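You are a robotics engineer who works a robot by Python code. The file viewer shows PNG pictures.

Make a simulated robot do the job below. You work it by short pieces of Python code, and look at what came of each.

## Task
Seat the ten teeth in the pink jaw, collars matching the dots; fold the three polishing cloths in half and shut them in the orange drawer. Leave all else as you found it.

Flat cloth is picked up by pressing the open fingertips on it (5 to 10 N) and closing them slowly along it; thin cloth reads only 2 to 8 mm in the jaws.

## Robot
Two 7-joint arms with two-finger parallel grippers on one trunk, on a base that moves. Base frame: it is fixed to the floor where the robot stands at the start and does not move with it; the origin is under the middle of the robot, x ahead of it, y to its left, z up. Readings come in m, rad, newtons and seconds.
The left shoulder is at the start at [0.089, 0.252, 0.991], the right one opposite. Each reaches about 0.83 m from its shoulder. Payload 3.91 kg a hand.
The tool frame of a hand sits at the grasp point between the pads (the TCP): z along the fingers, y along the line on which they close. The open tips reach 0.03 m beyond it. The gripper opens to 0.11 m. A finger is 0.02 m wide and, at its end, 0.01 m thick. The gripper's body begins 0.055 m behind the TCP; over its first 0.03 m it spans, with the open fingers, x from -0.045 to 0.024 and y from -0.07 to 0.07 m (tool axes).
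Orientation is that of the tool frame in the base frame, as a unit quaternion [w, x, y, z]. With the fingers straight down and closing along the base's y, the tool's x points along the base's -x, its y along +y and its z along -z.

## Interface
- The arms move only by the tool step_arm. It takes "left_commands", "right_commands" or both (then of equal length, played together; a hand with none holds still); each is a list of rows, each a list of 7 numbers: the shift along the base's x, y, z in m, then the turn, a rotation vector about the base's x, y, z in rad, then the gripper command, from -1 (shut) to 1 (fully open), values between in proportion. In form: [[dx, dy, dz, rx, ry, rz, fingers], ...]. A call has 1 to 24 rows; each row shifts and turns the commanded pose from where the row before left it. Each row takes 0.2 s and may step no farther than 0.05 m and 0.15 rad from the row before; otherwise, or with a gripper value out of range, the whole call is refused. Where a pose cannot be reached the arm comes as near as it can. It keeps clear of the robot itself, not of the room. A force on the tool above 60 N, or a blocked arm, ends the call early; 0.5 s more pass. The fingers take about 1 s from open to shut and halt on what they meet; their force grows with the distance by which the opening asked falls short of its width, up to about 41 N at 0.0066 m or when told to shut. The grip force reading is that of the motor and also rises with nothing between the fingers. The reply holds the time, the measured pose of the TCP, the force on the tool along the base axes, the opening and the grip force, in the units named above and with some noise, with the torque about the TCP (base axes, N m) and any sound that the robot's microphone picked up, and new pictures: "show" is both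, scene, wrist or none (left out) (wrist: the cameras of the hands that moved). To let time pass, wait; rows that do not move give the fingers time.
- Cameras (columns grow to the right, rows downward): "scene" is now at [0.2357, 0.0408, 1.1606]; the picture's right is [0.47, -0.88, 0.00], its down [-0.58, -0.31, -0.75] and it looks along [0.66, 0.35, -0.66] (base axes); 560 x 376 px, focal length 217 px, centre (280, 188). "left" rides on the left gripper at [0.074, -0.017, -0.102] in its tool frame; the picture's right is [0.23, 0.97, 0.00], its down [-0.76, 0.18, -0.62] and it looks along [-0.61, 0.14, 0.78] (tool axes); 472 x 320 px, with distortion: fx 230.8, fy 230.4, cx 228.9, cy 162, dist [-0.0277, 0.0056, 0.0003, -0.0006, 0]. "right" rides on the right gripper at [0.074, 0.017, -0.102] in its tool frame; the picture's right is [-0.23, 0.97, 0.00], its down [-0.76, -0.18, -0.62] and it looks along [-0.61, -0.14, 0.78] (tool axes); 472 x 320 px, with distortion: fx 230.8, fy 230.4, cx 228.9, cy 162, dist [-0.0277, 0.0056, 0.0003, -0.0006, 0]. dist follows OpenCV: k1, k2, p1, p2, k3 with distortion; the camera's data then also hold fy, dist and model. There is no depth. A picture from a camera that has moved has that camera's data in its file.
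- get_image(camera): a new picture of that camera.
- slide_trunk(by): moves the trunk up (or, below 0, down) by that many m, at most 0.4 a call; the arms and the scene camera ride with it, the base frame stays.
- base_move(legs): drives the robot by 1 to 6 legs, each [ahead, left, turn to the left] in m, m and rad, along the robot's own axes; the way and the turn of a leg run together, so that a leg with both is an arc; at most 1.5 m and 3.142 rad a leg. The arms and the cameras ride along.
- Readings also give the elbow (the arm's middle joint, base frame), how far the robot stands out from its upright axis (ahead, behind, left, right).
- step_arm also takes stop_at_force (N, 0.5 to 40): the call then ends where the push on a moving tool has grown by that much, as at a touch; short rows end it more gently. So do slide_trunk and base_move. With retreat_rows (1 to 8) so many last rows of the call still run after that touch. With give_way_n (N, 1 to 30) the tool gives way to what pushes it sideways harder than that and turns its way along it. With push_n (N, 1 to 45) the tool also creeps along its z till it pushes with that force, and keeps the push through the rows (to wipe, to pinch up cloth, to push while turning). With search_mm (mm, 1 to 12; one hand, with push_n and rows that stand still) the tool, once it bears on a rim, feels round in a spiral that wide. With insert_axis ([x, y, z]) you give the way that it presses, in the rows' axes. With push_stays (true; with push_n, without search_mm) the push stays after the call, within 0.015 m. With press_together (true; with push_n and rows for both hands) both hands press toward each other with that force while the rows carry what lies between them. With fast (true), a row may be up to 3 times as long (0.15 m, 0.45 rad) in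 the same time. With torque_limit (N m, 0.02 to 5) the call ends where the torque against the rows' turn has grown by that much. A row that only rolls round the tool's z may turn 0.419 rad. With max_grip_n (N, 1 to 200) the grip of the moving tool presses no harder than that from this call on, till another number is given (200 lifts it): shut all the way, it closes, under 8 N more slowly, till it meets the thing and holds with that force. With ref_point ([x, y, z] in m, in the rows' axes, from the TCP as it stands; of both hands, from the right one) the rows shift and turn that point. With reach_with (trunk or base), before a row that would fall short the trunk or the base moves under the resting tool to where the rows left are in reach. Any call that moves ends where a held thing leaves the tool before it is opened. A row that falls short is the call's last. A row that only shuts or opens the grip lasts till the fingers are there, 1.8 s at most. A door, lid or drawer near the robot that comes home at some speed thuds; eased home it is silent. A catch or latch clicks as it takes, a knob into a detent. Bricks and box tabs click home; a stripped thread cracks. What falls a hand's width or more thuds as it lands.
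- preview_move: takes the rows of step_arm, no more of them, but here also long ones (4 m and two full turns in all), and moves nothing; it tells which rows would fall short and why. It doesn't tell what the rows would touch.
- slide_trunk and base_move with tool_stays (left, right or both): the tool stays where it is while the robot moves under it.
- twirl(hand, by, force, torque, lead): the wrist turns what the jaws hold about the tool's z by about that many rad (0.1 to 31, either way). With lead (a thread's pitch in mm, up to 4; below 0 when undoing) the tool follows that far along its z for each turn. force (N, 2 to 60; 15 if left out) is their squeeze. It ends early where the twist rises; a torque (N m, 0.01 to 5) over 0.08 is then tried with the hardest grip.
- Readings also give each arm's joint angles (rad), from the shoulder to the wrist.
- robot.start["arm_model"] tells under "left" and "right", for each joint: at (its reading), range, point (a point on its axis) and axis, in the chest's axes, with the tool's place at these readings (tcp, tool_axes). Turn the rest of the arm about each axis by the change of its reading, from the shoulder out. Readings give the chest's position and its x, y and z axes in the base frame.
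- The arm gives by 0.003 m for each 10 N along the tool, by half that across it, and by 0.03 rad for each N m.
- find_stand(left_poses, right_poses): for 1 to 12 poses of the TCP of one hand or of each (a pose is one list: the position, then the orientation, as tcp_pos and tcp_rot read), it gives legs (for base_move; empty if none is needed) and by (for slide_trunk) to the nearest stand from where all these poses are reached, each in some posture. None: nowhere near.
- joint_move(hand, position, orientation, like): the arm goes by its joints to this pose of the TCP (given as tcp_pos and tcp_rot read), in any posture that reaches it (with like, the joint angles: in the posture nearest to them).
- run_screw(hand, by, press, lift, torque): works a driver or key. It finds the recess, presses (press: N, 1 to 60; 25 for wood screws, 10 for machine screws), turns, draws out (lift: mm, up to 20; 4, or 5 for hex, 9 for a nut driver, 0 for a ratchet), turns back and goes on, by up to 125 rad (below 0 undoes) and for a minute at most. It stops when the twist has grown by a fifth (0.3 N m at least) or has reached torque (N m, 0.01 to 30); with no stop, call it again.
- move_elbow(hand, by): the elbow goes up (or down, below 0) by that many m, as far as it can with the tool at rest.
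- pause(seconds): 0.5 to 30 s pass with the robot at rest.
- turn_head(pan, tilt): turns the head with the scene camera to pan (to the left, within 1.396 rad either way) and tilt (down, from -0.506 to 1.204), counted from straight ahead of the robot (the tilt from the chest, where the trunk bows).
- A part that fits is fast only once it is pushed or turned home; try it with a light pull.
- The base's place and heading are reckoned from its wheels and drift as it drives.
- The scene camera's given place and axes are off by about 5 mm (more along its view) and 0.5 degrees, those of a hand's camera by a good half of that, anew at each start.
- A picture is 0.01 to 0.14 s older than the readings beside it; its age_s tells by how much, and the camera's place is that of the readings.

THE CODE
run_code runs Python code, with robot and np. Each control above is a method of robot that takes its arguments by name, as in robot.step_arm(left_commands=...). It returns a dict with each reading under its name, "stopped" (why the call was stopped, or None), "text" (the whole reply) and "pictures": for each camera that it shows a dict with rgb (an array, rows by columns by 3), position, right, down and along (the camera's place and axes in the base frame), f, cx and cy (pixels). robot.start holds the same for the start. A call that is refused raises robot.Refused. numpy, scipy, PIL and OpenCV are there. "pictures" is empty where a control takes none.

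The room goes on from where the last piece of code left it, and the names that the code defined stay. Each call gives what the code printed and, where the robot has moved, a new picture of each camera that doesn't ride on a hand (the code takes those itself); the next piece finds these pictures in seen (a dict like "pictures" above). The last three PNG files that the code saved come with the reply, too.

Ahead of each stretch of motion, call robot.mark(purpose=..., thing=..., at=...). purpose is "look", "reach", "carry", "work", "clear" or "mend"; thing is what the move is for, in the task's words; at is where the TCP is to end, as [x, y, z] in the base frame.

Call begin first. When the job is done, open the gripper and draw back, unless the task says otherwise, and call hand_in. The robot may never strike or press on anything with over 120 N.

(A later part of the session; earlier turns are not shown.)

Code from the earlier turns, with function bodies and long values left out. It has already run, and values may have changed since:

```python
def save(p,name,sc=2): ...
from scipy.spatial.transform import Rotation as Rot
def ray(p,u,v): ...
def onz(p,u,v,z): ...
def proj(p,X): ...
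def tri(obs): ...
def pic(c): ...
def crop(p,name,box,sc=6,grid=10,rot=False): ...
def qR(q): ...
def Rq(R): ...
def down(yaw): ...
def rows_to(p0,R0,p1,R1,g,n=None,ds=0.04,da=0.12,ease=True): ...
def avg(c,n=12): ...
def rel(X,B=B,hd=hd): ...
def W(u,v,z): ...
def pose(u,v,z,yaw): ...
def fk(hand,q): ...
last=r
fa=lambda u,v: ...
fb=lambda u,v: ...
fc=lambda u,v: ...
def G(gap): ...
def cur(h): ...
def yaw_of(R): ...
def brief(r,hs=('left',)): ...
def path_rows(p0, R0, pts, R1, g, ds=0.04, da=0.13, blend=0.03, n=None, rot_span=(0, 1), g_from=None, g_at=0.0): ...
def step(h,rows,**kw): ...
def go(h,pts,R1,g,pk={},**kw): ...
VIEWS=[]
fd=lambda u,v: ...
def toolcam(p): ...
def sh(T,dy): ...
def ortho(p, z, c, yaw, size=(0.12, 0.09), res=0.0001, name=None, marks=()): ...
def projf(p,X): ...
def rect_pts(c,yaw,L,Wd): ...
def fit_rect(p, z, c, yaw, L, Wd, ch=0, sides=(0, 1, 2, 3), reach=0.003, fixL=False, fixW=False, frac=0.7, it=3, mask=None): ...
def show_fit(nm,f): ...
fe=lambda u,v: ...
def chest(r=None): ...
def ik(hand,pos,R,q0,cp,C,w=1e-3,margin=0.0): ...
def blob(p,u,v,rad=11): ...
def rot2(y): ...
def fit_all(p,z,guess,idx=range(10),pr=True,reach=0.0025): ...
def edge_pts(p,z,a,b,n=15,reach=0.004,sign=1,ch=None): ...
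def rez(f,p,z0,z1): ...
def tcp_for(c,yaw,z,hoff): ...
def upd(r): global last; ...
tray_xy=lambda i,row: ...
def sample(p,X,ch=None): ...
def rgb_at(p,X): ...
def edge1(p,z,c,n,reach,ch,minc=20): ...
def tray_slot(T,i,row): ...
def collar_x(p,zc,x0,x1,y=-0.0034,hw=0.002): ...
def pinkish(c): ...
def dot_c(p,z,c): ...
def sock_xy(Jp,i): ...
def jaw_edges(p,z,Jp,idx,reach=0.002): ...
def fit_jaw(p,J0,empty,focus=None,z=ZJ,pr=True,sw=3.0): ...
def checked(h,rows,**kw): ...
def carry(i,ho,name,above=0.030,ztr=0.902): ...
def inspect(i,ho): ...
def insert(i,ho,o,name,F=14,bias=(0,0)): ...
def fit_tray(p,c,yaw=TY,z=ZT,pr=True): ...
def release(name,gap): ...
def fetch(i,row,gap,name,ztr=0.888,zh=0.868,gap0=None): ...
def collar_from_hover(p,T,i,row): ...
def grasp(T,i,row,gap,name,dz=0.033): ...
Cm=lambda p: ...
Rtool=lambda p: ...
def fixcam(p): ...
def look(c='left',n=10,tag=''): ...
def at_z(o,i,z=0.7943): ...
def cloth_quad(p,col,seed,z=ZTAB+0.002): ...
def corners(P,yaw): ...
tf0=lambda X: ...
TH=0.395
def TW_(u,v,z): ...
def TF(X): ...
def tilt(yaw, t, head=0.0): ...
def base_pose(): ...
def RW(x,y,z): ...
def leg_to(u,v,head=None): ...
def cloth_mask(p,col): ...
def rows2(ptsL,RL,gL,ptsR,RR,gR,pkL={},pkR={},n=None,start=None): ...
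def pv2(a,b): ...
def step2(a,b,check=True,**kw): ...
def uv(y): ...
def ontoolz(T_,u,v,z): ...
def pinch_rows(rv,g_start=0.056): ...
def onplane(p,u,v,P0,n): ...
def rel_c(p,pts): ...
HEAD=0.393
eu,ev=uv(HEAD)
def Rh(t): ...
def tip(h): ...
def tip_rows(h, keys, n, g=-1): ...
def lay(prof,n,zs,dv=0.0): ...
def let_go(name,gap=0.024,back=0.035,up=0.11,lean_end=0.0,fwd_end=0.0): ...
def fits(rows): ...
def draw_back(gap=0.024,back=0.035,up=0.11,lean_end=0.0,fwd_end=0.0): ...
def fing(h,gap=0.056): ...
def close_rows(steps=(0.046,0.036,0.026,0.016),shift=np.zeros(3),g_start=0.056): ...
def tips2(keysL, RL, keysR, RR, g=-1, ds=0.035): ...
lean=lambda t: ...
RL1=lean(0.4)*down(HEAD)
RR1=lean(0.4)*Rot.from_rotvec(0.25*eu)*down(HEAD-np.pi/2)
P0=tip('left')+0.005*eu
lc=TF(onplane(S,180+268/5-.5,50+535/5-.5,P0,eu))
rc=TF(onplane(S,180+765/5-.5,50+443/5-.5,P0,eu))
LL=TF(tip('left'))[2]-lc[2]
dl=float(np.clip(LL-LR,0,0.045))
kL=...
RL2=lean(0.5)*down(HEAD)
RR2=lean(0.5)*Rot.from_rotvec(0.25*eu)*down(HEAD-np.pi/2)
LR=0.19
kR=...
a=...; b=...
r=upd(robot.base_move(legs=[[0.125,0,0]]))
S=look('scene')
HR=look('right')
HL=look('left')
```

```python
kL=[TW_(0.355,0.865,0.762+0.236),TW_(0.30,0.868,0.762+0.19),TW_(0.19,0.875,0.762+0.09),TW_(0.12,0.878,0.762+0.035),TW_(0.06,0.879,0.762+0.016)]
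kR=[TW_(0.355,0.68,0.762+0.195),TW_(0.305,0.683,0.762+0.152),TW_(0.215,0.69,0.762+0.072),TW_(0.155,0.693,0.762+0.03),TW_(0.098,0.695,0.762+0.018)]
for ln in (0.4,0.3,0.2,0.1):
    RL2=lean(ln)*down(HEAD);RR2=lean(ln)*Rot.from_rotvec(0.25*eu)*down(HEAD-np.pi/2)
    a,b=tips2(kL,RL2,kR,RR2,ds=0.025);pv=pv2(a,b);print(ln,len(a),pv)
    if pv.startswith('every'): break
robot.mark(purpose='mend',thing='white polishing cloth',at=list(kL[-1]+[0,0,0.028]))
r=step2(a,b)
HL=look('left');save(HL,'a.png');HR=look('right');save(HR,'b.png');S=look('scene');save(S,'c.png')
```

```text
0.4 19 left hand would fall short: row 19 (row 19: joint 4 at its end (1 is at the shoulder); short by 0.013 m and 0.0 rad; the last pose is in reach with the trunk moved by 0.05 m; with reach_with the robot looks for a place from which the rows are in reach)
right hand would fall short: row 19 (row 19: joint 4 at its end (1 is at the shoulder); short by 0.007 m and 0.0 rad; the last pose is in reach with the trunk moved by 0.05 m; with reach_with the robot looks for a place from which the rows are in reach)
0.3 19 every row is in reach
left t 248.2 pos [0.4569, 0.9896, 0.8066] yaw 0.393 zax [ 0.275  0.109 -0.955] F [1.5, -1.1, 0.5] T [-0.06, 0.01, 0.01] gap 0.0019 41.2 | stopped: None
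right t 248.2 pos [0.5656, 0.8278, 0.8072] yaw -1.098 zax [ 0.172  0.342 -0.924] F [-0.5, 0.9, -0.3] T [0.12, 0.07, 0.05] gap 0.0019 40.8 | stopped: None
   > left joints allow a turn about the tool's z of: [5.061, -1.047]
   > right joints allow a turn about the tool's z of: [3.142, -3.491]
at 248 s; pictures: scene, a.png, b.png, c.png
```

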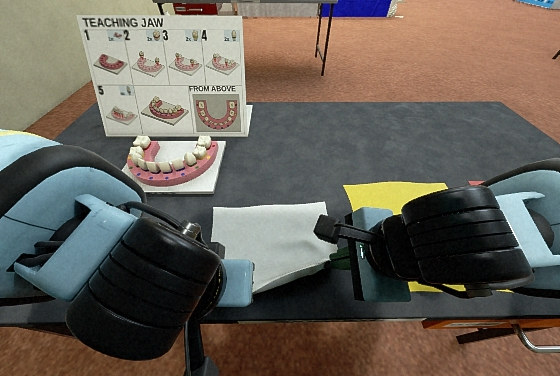

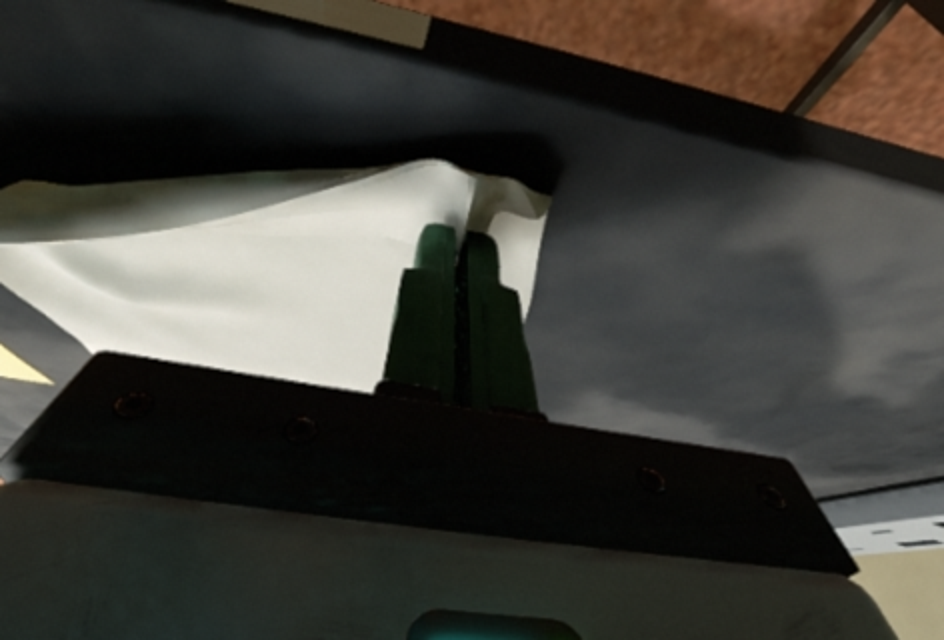

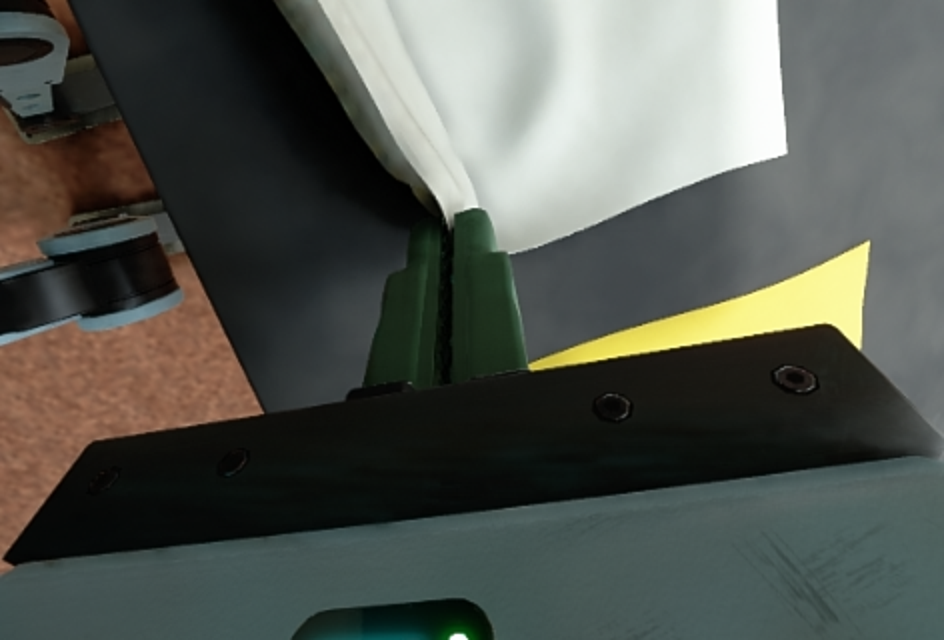

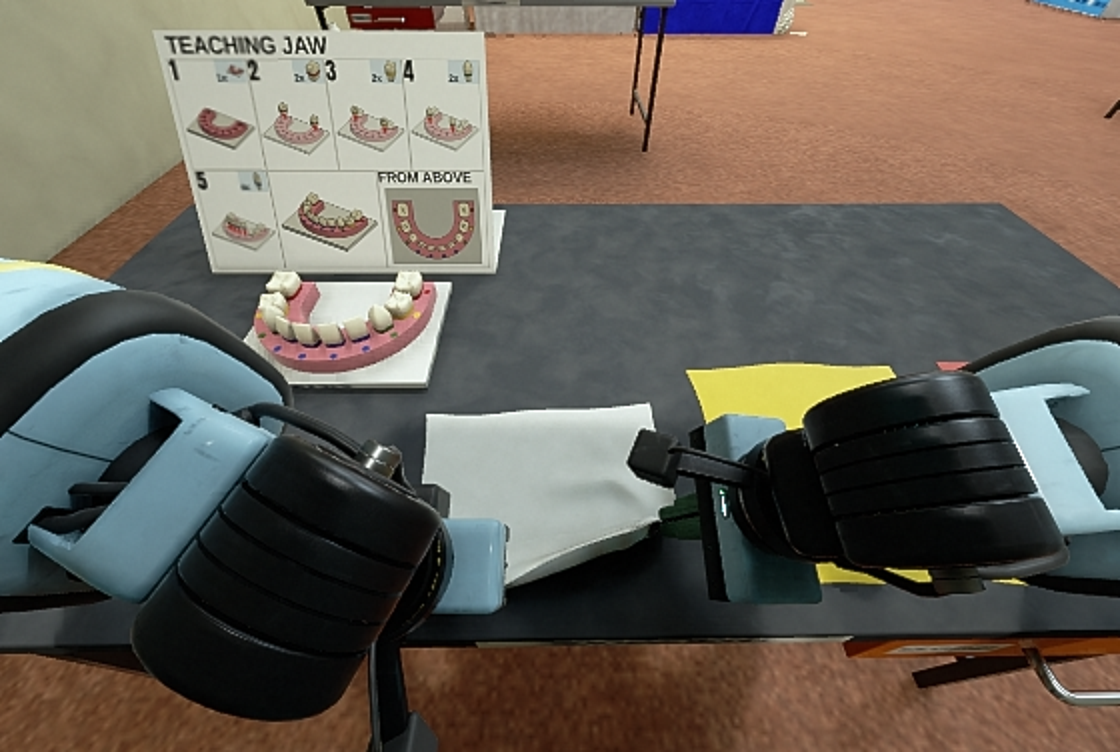

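```python
ps=look('scene',4,'s');pl=look('left',3,'l');pr=look('right',3,'r')
print(last['text'])
```

```text
t: 248.2
left_tcp_pos: [0.4569, 0.9896, 0.8066]
left_tcp_rot: [0.147, -0.193, 0.97, 0.027]
left_wrist_force: [1.5, -1.1, 0.5]
left_wrist_torque: [-0.06, 0.01, 0.01]
left_finger_gap: 0.0019
left_finger_force: 41.2
left_joint angles: [2.318, 0.482, -1.71, 2.496, 1.295, -1.562, 2.026]
left_elbow: [0.3878, 1.274, 1.03]
right_tcp_pos: [0.5656, 0.8278, 0.8072]
right_tcp_rot: [-0.02, 0.528, 0.827, 0.194]
right_wrist_force: [-0.5, 0.9, -0.3]
right_wrist_torque: [0.12, 0.07, 0.05]
right_finger_gap: 0.0019
right_finger_force: 40.8
right_joint angles: [2.004, 0.738, -1.433, 2.477, -1.986, 1.477, 0.106]
right_elbow: [0.6659, 0.4861, 0.9501]
left joints allow a turn about the tool's z of: [5.061, -1.047]
right joints allow a turn about the tool's z of: [3.142, -3.491]
trunk travel left (down, up): [-0.253, 0.261]
robot x, y, heading: [0.1703, 0.7689, 0.394]
stands out: [0.46, 0.32, 0.45, 0.52]
chest position: [0.2349, 0.7994, 1.0087]
chest axes: [[0.7482, 0.3102, -0.5865], [-0.383, 0.9238, 0.0001], [0.5418, 0.2245, 0.8099]]
head pan, tilt: [0.002, 0.85]
at 248 s; pictures: none, as the robot has not moved
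```

```python
save(ps,'s.png');save(pl,'l.png');save(pr,'r.png')
```

```text
at 248 s; pictures: s.png, l.png, r.png
```

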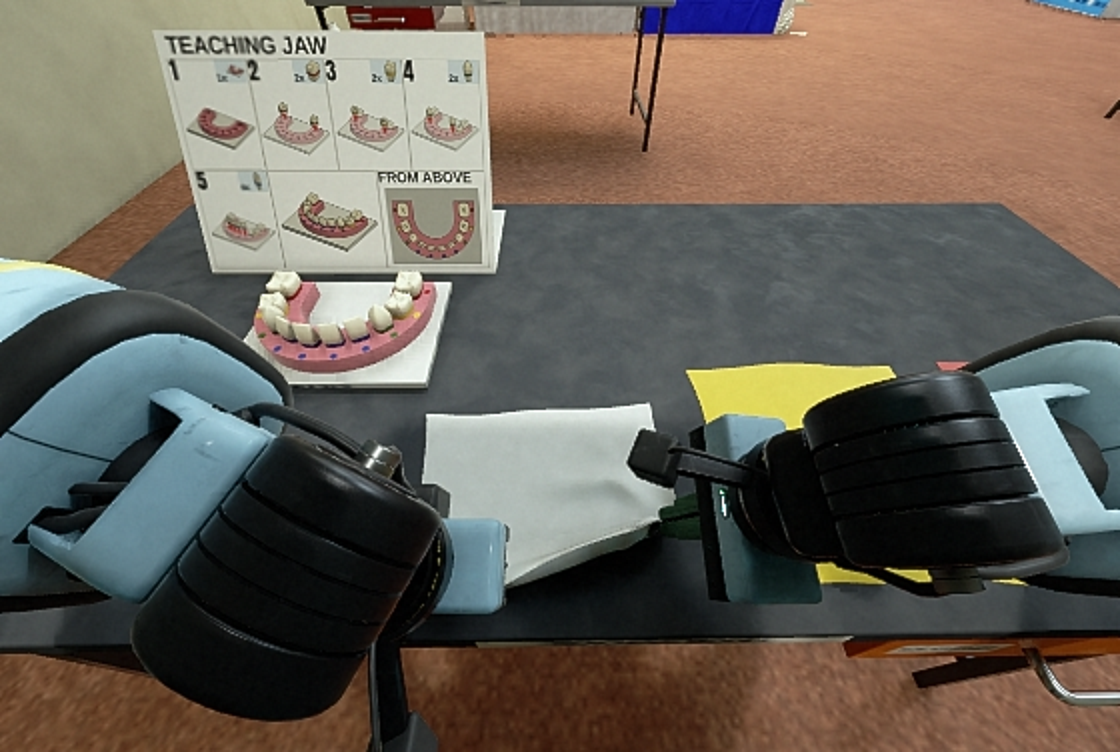

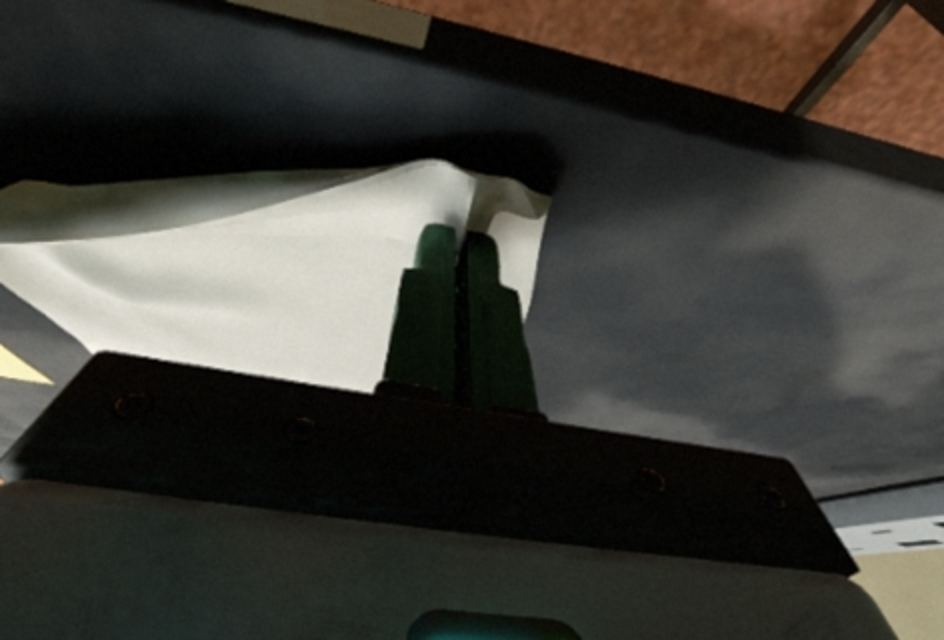

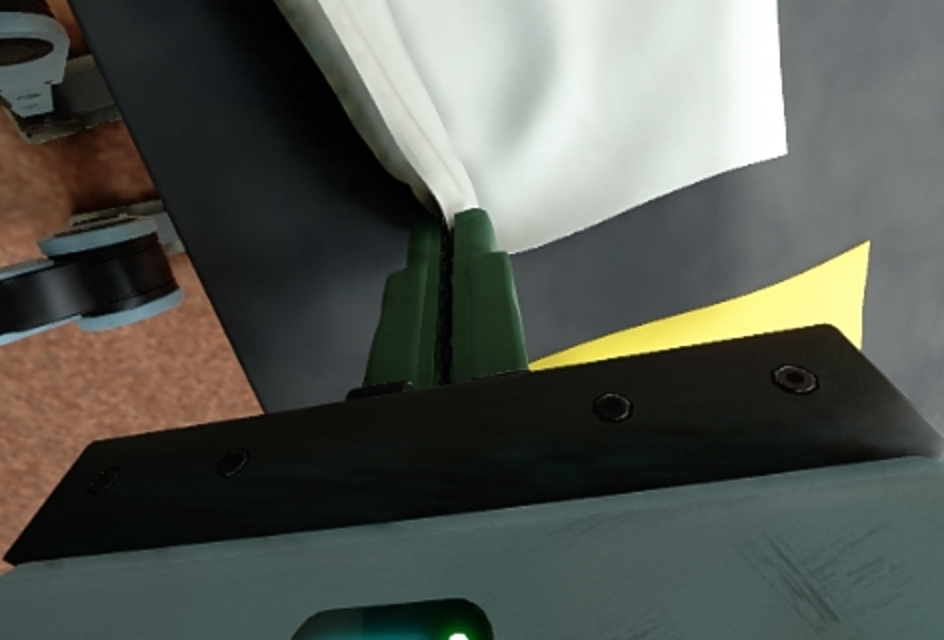

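```python
b,h=base_pose();print(TF(np.r_[b,0]),h)
def pose(p,R): return [*map(float,p),*map(float,Rq(R))]
for ln in (0.7,0.8,1.0):
  for yawo in (-np.pi/2,np.pi/2):
    R=tilt(HEAD+yawo,ln,HEAD)
    print(ln,yawo,robot.find_stand(right_poses=[pose(TW_(u,0.26,0.69),R) for u in(-0.03,-0.13,-0.23,-0.31)])['text'])
```

```text
[-0.2981  0.785   0.    ] 0.39302197242931
0.7 -1.5707963267948966 legs: []
by: 0.0
0.7 1.5707963267948966 legs: []
by: 0.0
0.8 -1.5707963267948966 legs: []
by: 0.0
0.8 1.5707963267948966 legs: []
by: 0.0
1.0 -1.5707963267948966 legs: []
by: 0.0
1.0 1.5707963267948966 legs: []
by: 0.0
at 248 s; pictures: scene
```

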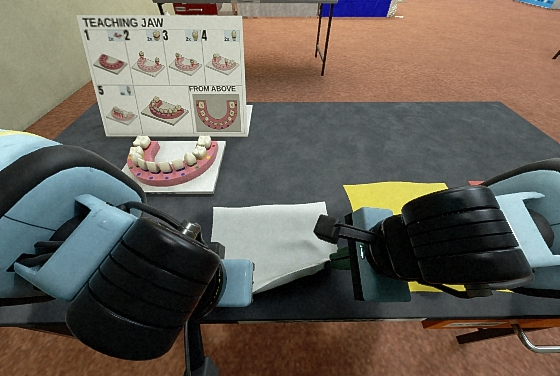

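```python
gq=G(0.024)
tl,tr=tip('left'),tip('right')
zl=cur('left')[1].apply([0,0,1]);zr=cur('right')[1].apply([0,0,1])
pL=[cur('left')[0]-zl*0.05,TW_(0.10,0.93,0.93)]
pR=[cur('right')[0]-zr*0.05,TW_(0.06,0.60,0.92)]
a,b=rows2(pL,Rh(0.15),gq,pR,Rh(0.35),gq,pkL=dict(rot_span=(0.2,1),da=0.145),pkR=dict(rot_span=(0.25,1)))
print(len(a),pv2(a,b))
robot.mark(purpose='clear',thing='white polishing cloth',at=list(map(float,pL[-1])))
z=[[0,0,0,0,0,0,gq]]
r=step2(z,z,check=False)
r=step2(a,b)
ps=look('scene',5,'s');save(ps,'s.png');pr=look('right',3,'r');save(pr,'r.png');pl=look('left',3,'l');save(pl,'l.png')
```

```text
16 right hand would fall short: row 5, 7, 9, 11, 13 (row 5: joint 4 at its end (1 is at the shoulder); short by 0.01 m and 0.017 rad; the last pose is in reach with the trunk moved by -0.05 m; with reach_with the robot looks for a place from which the rows are in reach)
left t 248.7 pos [0.4561, 0.9906, 0.8064] yaw 0.393 zax [ 0.275  0.109 -0.955] F [0.3, -0.2, 0.2] T [0.03, 0.05, 0.01] gap 0.0239 0.1 | stopped: None
right t 248.7 pos [0.5657, 0.8278, 0.8071] yaw -1.098 zax [ 0.172  0.342 -0.924] F [0.6, -0.5, -0.2] T [0.08, 0.07, 0.04] gap 0.0239 0.0 | stopped: None
   > left joints allow a turn about the tool's z of: [5.061, -1.047]
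   > right joints allow a turn about the tool's z of: [3.142, -3.491]
PREVIEW right hand would fall short: row 5, 7, 9, 11, 13 (row 5: joint 4 at its end (1 is at the shoulder); short by 0.01 m and 0.017 rad; the last pose is in reach with the trunk moved by -0.05 m; with reach_with the robot looks for a place from which the rows are in reach)
Traceback (most recent call last):
  File "code103", line 11, in <module>
    r=step2(a,b)
  File "code72", line 13, in step2
    if not pv.startswith('every'): print('PREVIEW',pv);raise RuntimeError('not reachable')
                                                       ^^^^^^^^^^^^^^^^^^^^^^^^^^^^^^^^^^^
RuntimeError: not reachable
at 249 s; pictures: scene
```

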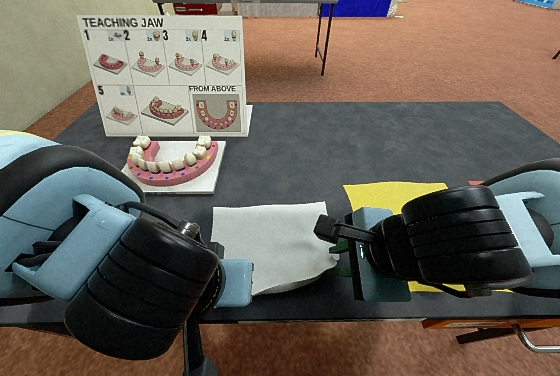

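```python
pL=[cur('left')[0]+[0,0,0.05],TW_(0.12,0.94,0.92)]
pR=[cur('right')[0]+[0,0,0.05],TW_(0.12,0.60,0.90)]
a,b=rows2(pL,Rh(0.0),gq,pR,Rh(0.1),gq,pkL=dict(rot_span=(0.2,1),da=0.145),pkR=dict(rot_span=(0.0,0.6)))
print(len(a),pv2(a,b))
```

```text
16 every row is in reach
at 249 s; pictures: scene
```

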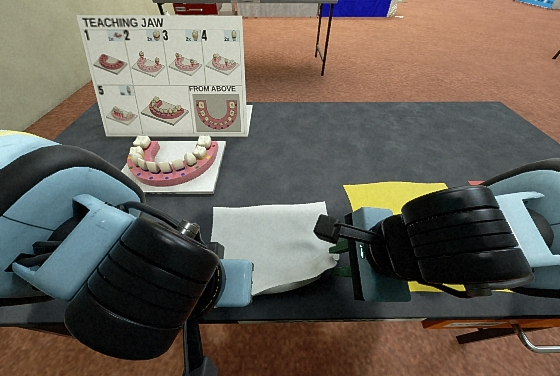

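```python
robot.mark(purpose='clear',thing='white polishing cloth',at=list(map(float,pL[-1])))
r=step2(a,b)
ps=look('scene',5,'s');save(ps,'s.png');pr=look('right',3,'r');save(pr,'r.png');pl=look('left',3,'l');save(pl,'l.png')
```

```text
left t 252.5 pos [0.4974, 1.0723, 0.9196] yaw -1.179 zax [ 0.006 -0.002 -1.   ] F [0.1, -0.4, 0.0] T [0.05, 0.03, 0.0] gap 0.0239 0.1 | stopped: None
right t 252.5 pos [0.6273, 0.7596, 0.9003] yaw -1.181 zax [ 0.094  0.033 -0.995] F [0.1, -0.1, 0.0] T [0.01, 0.02, 0.01] gap 0.0239 0.0 | stopped: None
   > left joints allow a turn about the tool's z of: [2.793, -3.316]
   > right joints allow a turn about the tool's z of: [3.142, -2.793]
at 253 s; pictures: scene, s.png, r.png, l.png
```

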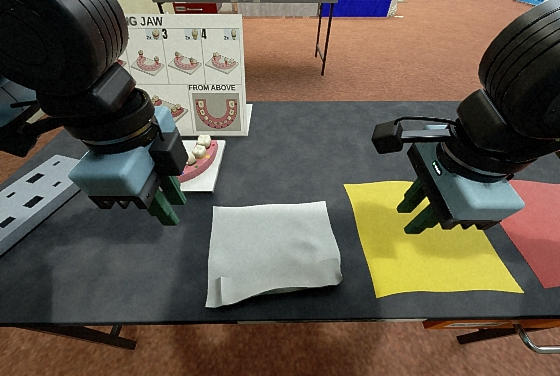

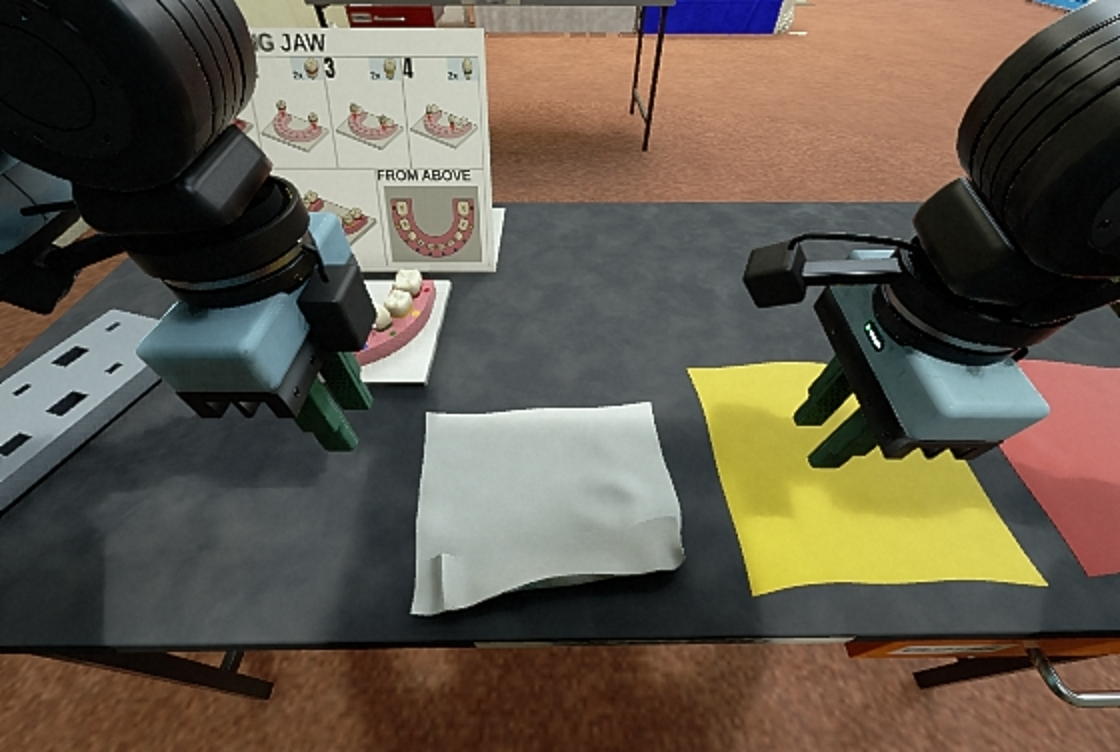

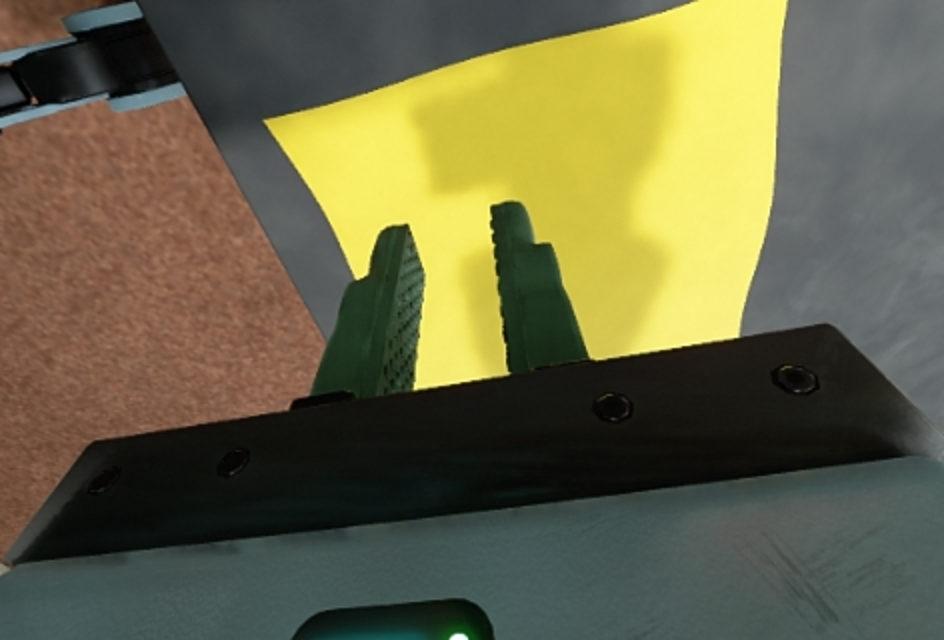

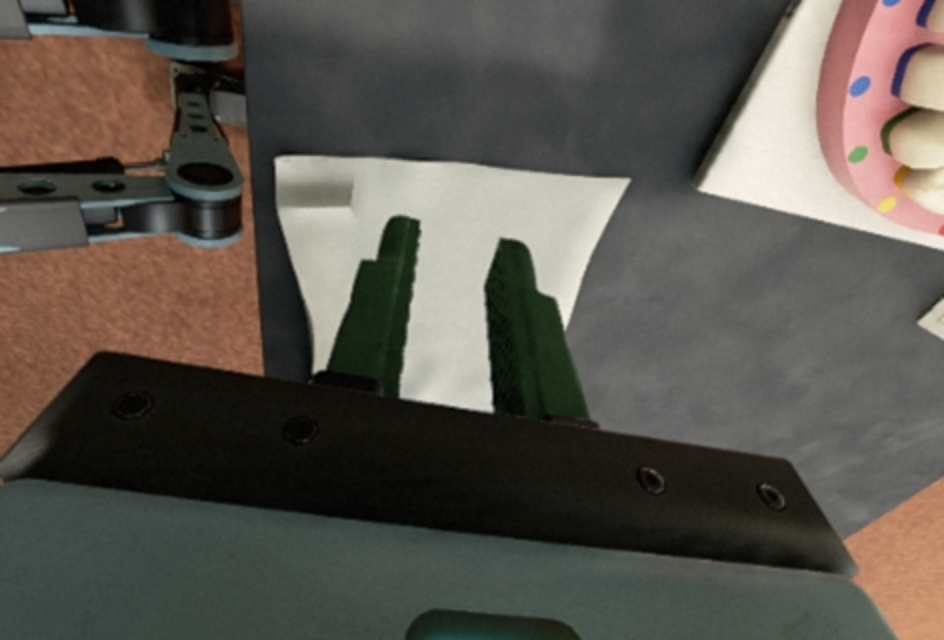

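```python
ortho(ps,0.762,TW_(0.14,0.80,0),TH,size=(0.36,0.32),res=0.0004,name='o.png')
P=cloth_quad(ps,'white',(270,240));C=corners(P,TH);print([TF(np.r_[c,0])[:2].round(4) for c in C])
for px in[(213.5,206),(325.5,201.5),(206,306),(341,280),(340,258)]: print(px,TF(onz(ps,*px,0.761)).round(4))
for px in[(275/2,157/2),(630/2,178/2)]: print('left cam',px,TF(onz(pl,*px,0.761)).round(4))
crop(ps,'c.png',(190,190,360,320),6)
```

```text
[array([0.2285, 0.9371]), array([0.2426, 0.6868]), array([0.0627, 0.6942]), array([0.0286, 0.9092])]
(213.5, 206) [0.2307 0.9371 0.761 ]
(325.5, 201.5) [0.2435 0.6851 0.761 ]
(206, 306) [0.0293 0.9085 0.761 ]
(341, 280) [0.0703 0.6819 0.761 ]
(340, 258) [0.1102 0.6764 0.761 ]
left cam (137.5, 78.5) [0.0223 0.9047 0.761 ]
left cam (315.0, 89.0) [0.2231 0.9377 0.761 ]
at 253 s; pictures: o.png, c.png
```

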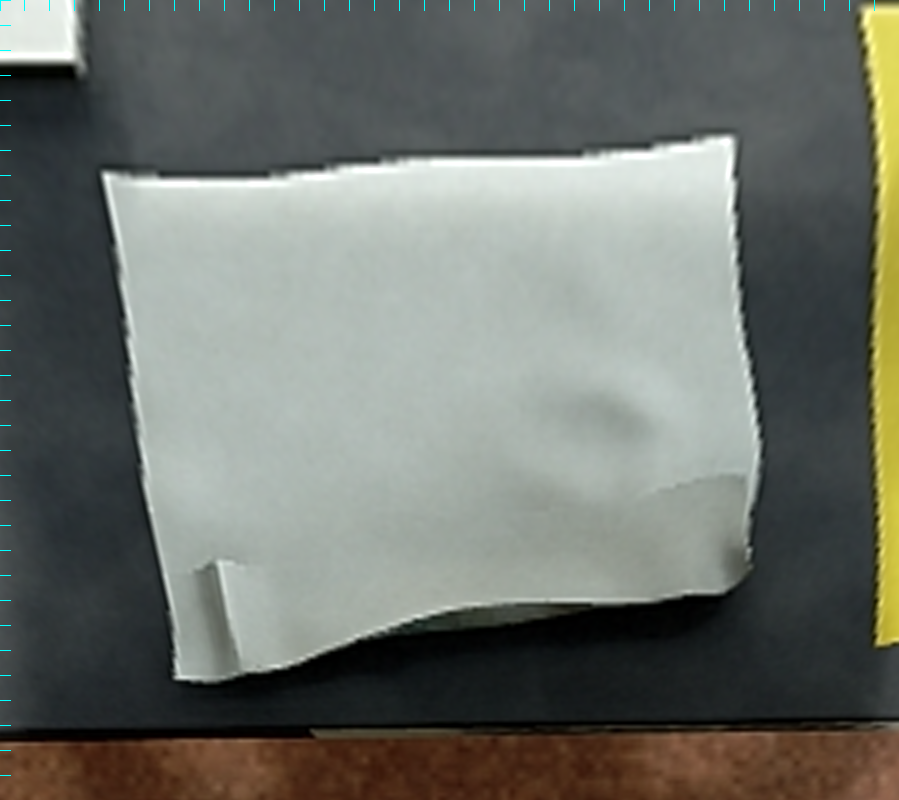

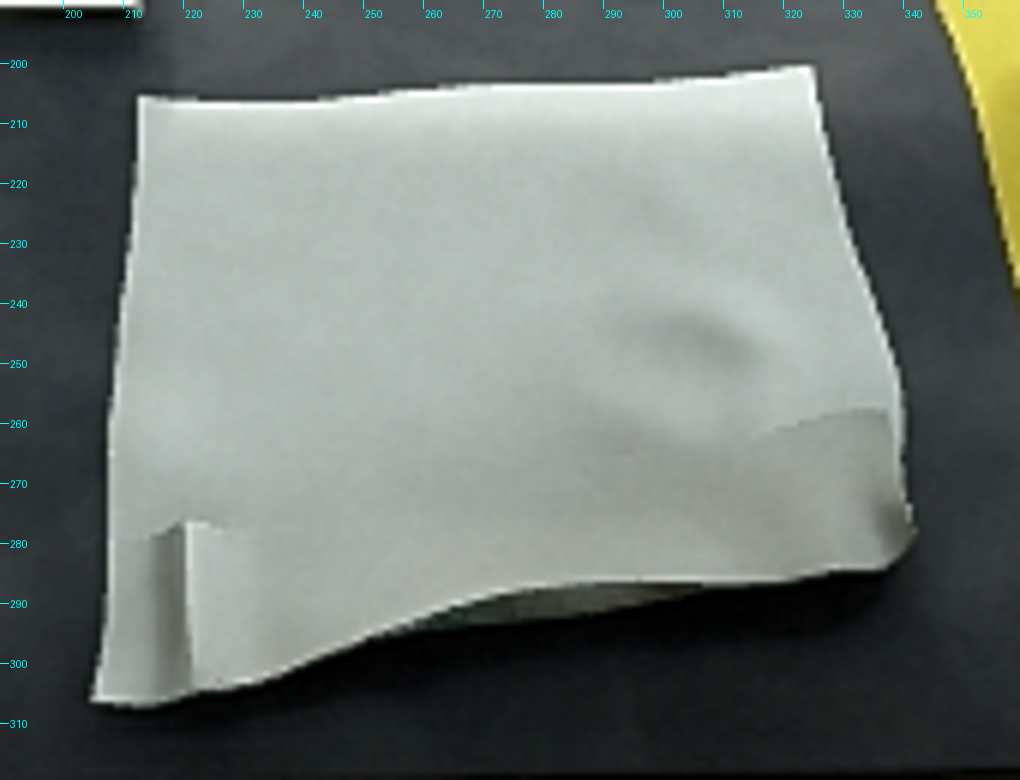

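```python
robot.mark(purpose='look',thing='orange drawer',at=list(map(float,cur('right')[0])))
r=upd(robot.turn_head(pan=-0.85,tilt=0.85))
ps=look('scene',6,'drawer');save(ps,'s.png')
print(ps['position'],TF(ps['position']),ps['along'])
```

```text
[0.3868 0.7969 1.1523] [-0.0875  0.7276  1.1523] [ 0.5922 -0.2922 -0.7509]
at 254 s; pictures: scene, s.png
```

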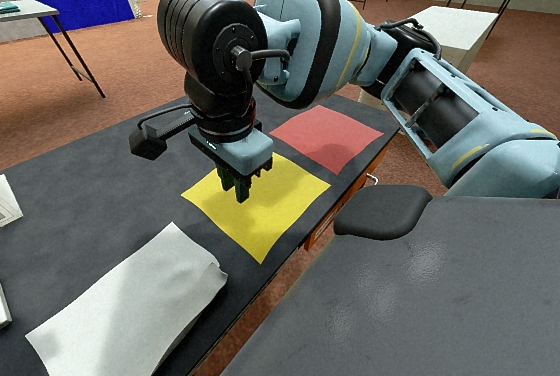

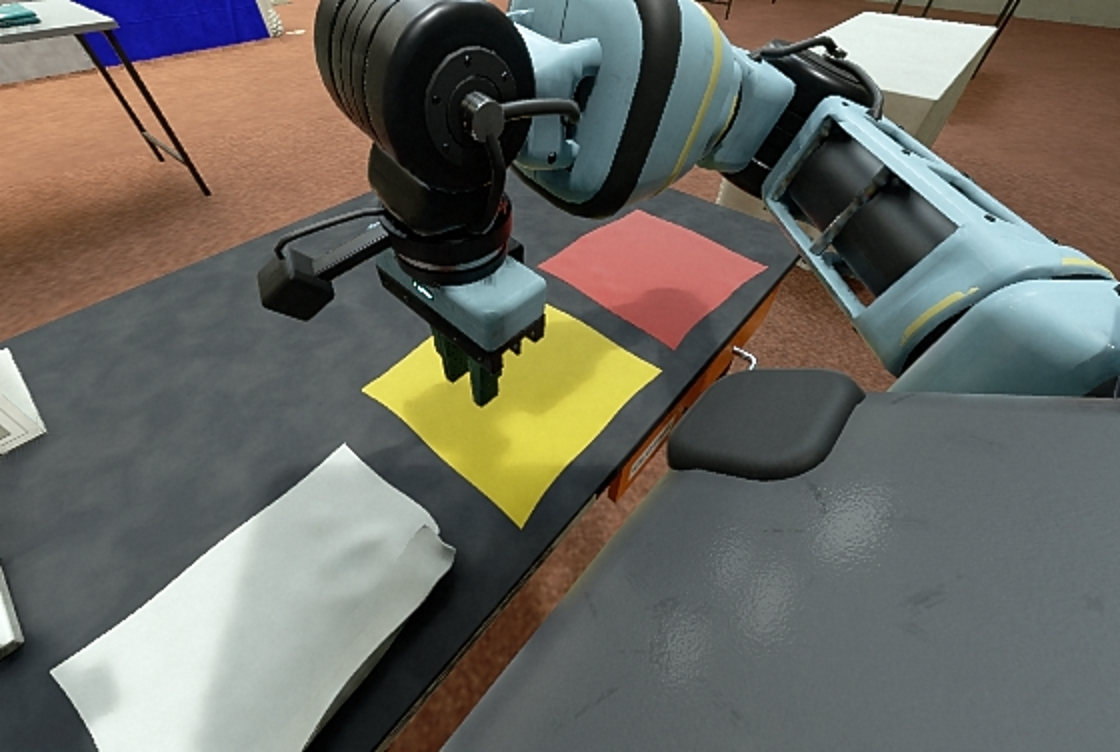

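```python
crop(ps,'c.png',(170,225,245,305),12)
pd0=[v for v in VIEWS if v['tag']=='s'][-1]
crop(pd0,'c2.png',(410,290,560,376),7)
crop(ps,'c3.png',(295,150,400,260),8)
print([(i,v['tag']) for i,v in enumerate(VIEWS) if v['tcp'] is None])
```

```text
[(6, ''), (12, ''), (14, ''), (16, ''), (21, ''), (80, ''), (81, ''), (88, ''), (91, ''), (95, ''), (96, ''), (97, ''), (100, ''), (103, ''), (107, ''), (110, ''), (113, ''), (116, ''), (119, ''), (120, ''), (125, ''), (126, 's'), (129, 's'), (132, 'drawer')]
at 254 s; pictures: c.png, c2.png, c3.png
```

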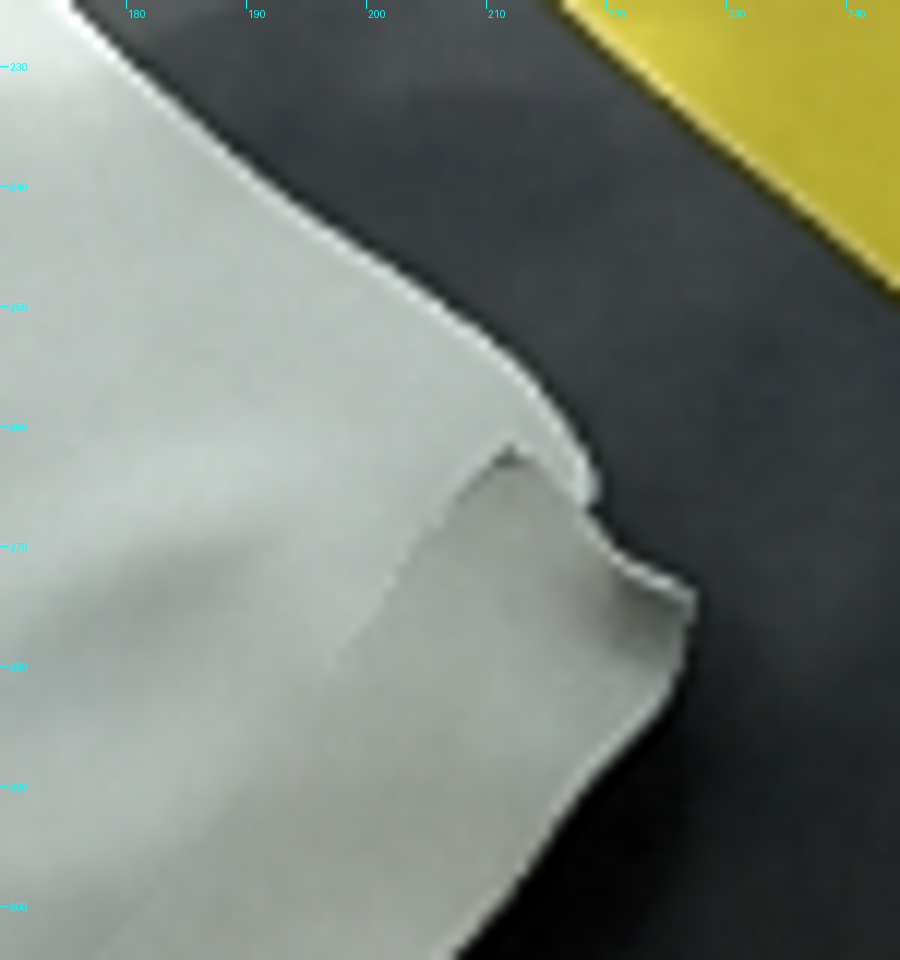

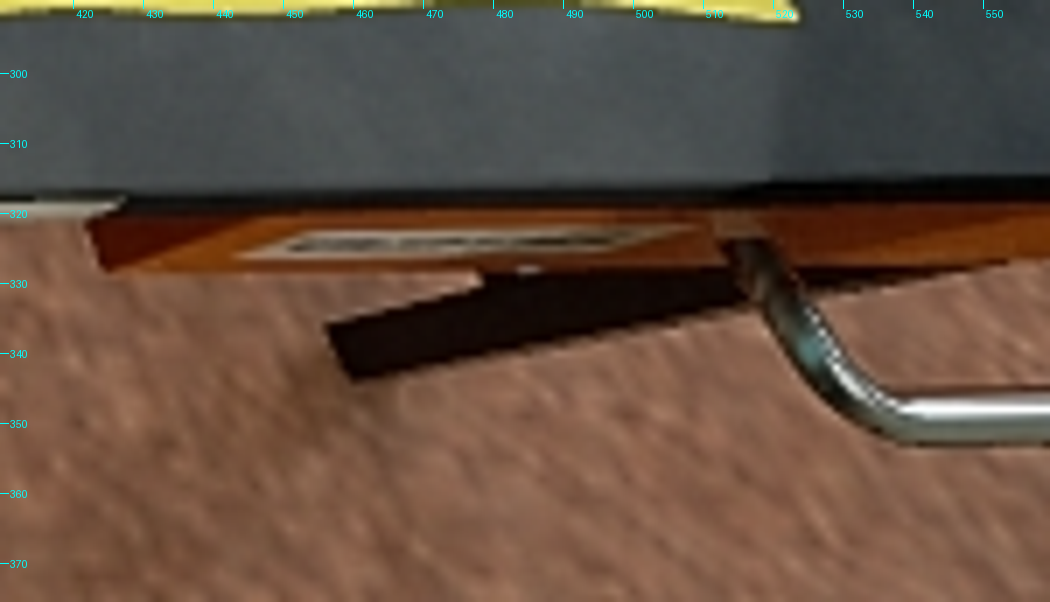

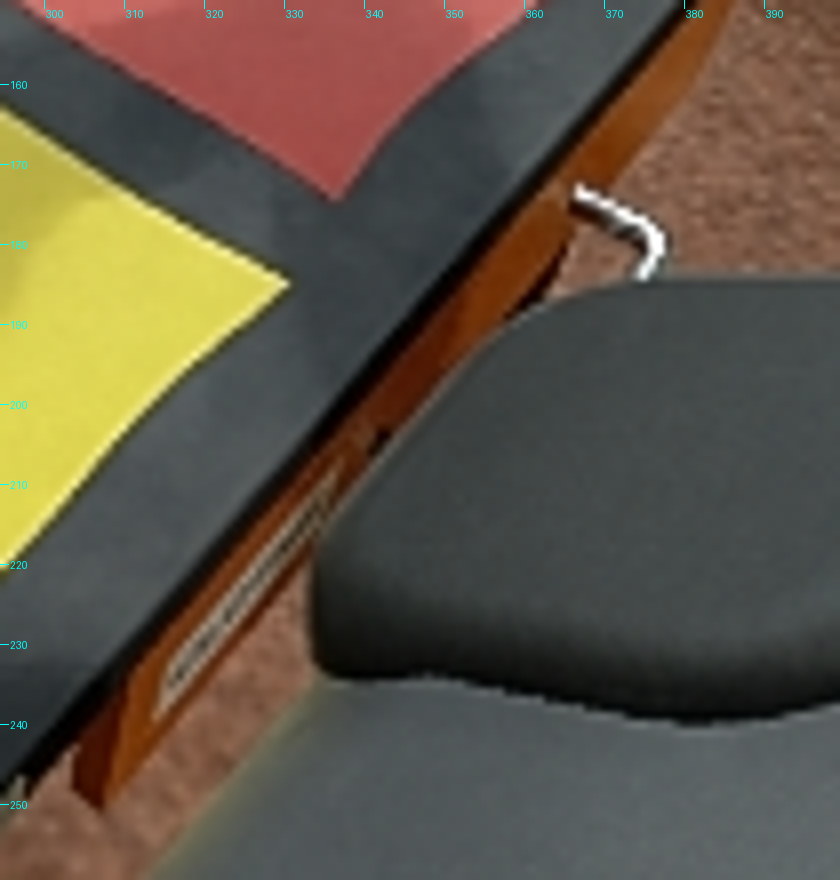

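```python
leg=leg_to(-0.645,0.285,HEAD);print(leg)
robot.mark(purpose='reach',thing='orange drawer handle',at=list(map(float,TW_(-0.03,0.26,0.69))))
r=upd(robot.turn_head(pan=0.0,tilt=0.85))
r=upd(robot.base_move(legs=[leg]));brief(r,('left','right'))
b,h=base_pose();print(TF(np.r_[b,0]),h)
ps=look('scene',8,'drawer2');save(ps,'s.png')
```

```text
[-0.3459048563215164, -0.5007641261596951, 7.040229213567395e-05]
left t 260.8 pos [0.3681, 0.4747, 0.9204] yaw -1.177 zax [ 0.007 -0.    -1.   ] F [0.0, -0.4, 0.2] T [0.04, 0.01, 0.0] gap 0.0239 0.0 | stopped: None
right t 260.8 pos [0.4987, 0.1631, 0.9003] yaw -1.176 zax [ 0.094  0.033 -0.995] F [0.1, -0.2, 0.2] T [0.02, 0.02, 0.0] gap 0.0239 0.0 | stopped: None
[-0.6499  0.2863  0.    ] 0.3953064923763002
at 261 s; pictures: scene, s.png
```

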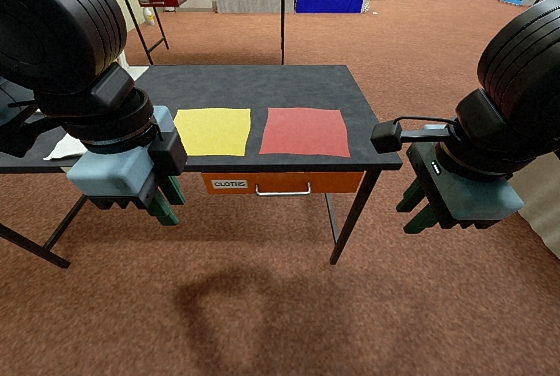

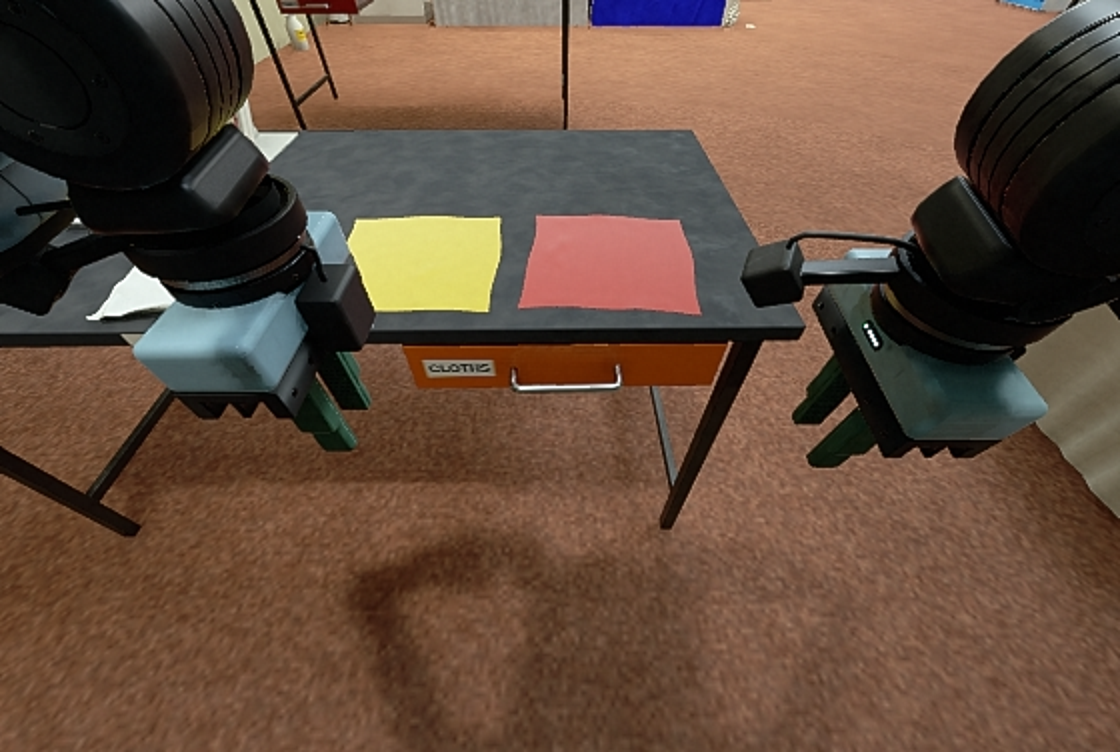

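```python
crop(ps,'c.png',(195,150,380,210),6)
crop(ps,'c2.png',(245,172,325,204),14,grid=5)
for col,seed in(('yellow',(215,130)),('red',(305,130))):
    P=cloth_quad(ps,col,seed);print(col,[TF(np.r_[c,0])[:2].round(4) for c in corners(P,TH)])
```

```text
yellow [array([0.2872, 0.6317]), array([0.3075, 0.4058]), array([0.0494, 0.3901]), array([0.0621, 0.5467])]
red [array([0.195, 0.318]), array([0.1622, 0.0895]), array([0.0535, 0.0997]), array([0.0664, 0.3392])]
at 261 s; pictures: c.png, c2.png
```

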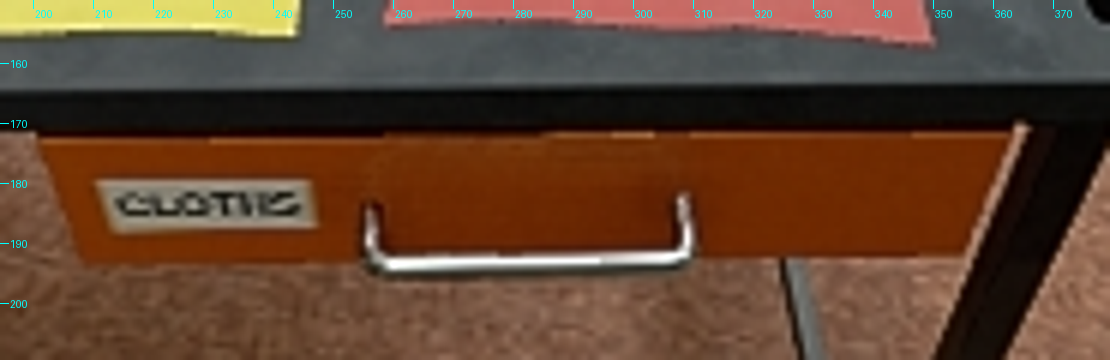

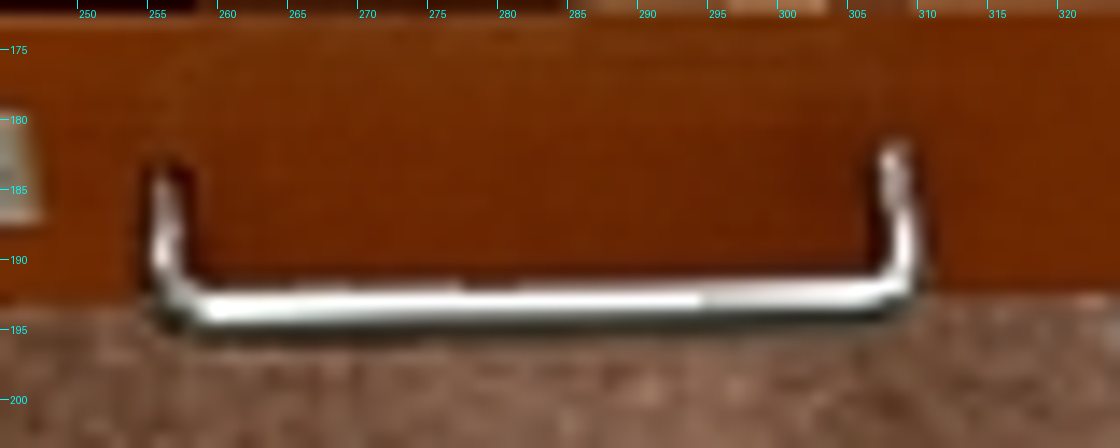

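```python
for px in[(200,164.3),(280,163.7),(370,163),(60,165.5)]: print('edge',TF(onz(ps,*px,0.759)).round(4))
E0=onz(ps,200,164.3,0.759);E1=onz(ps,370,163,0.759);d=E1-E0;print('edge normal yaw',np.arctan2(d[1],d[0])+np.pi/2)
for du in (0,-0.01,0.01):
    P0=onz(ps,280,163.7,0.759)+du*eu
    print(du,[TF(onplane(ps,*px,P0,eu)).round(3) for px in[(200.5,172.5),(208,193),(363,171.3),(355,192),(256.5,183),(308,182.5)]])
for z in(0.675,0.68,0.686,0.69):
    print(z,[TF(onz(ps,*px,z)).round(4) for px in[(256,194),(283,193.5),(309.5,193)]],'side view',TF(onz(pd0,550,349,z)).round(4),TF(onz(pd0,516,324,z)).round(4))
print('edge in side view',TF(onz(pd0,500,317,0.759)).round(4))
```

```text
edge [0.0215 0.4995 0.759 ]
edge [0.0238 0.2863 0.759 ]
edge [0.0265 0.0452 0.759 ]
edge [0.0169 0.8694 0.759 ]
edge normal yaw 0.40608196727168
0 [array([0.024, 0.508, 0.726]), array([0.024, 0.509, 0.637]), array([0.023, 0.057, 0.731]), array([0.023, 0.056, 0.643]), array([0.024, 0.355, 0.683]), array([0.024, 0.204, 0.685])]
-0.01 [array([0.014, 0.503, 0.736]), array([0.014, 0.504, 0.649]), array([0.013, 0.062, 0.741]), array([0.013, 0.061, 0.654]), array([0.014, 0.354, 0.694]), array([0.014, 0.206, 0.696])]
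0.01 [array([0.034, 0.513, 0.716]), array([0.034, 0.514, 0.625]), array([0.033, 0.051, 0.721]), array([0.033, 0.051, 0.631]), array([0.034, 0.357, 0.672]), array([0.034, 0.203, 0.674])]
0.675 [array([-0.0116,  0.3548,  0.675 ]), array([-0.0097,  0.2777,  0.675 ]), array([-0.0079,  0.2018,  0.675 ])] side view [-0.0194  0.3103  0.675 ] [0.0186 0.3433 0.675 ]
0.68 [array([-0.0157,  0.3541,  0.68  ]), array([-0.0139,  0.2778,  0.68  ]), array([-0.0121,  0.2027,  0.68  ])] side view [-0.0199  0.3153  0.68  ] [0.0178 0.3479 0.68  ]
0.686 [array([-0.0207,  0.3532,  0.686 ]), array([-0.0189,  0.2779,  0.686 ]), array([-0.0171,  0.2037,  0.686 ])] side view [-0.0204  0.3213  0.686 ] [0.0168 0.3535 0.686 ]
0.69 [array([-0.0241,  0.3527,  0.69  ]), array([-0.0223,  0.278 ,  0.69  ]), array([-0.0205,  0.2045,  0.69  ])] side view [-0.0207  0.3254  0.69  ] [0.0161 0.3573 0.69  ]
edge in side view [0.0143 0.4401 0.759 ]
at 261 s; pictures: none, as the robot has not moved
```

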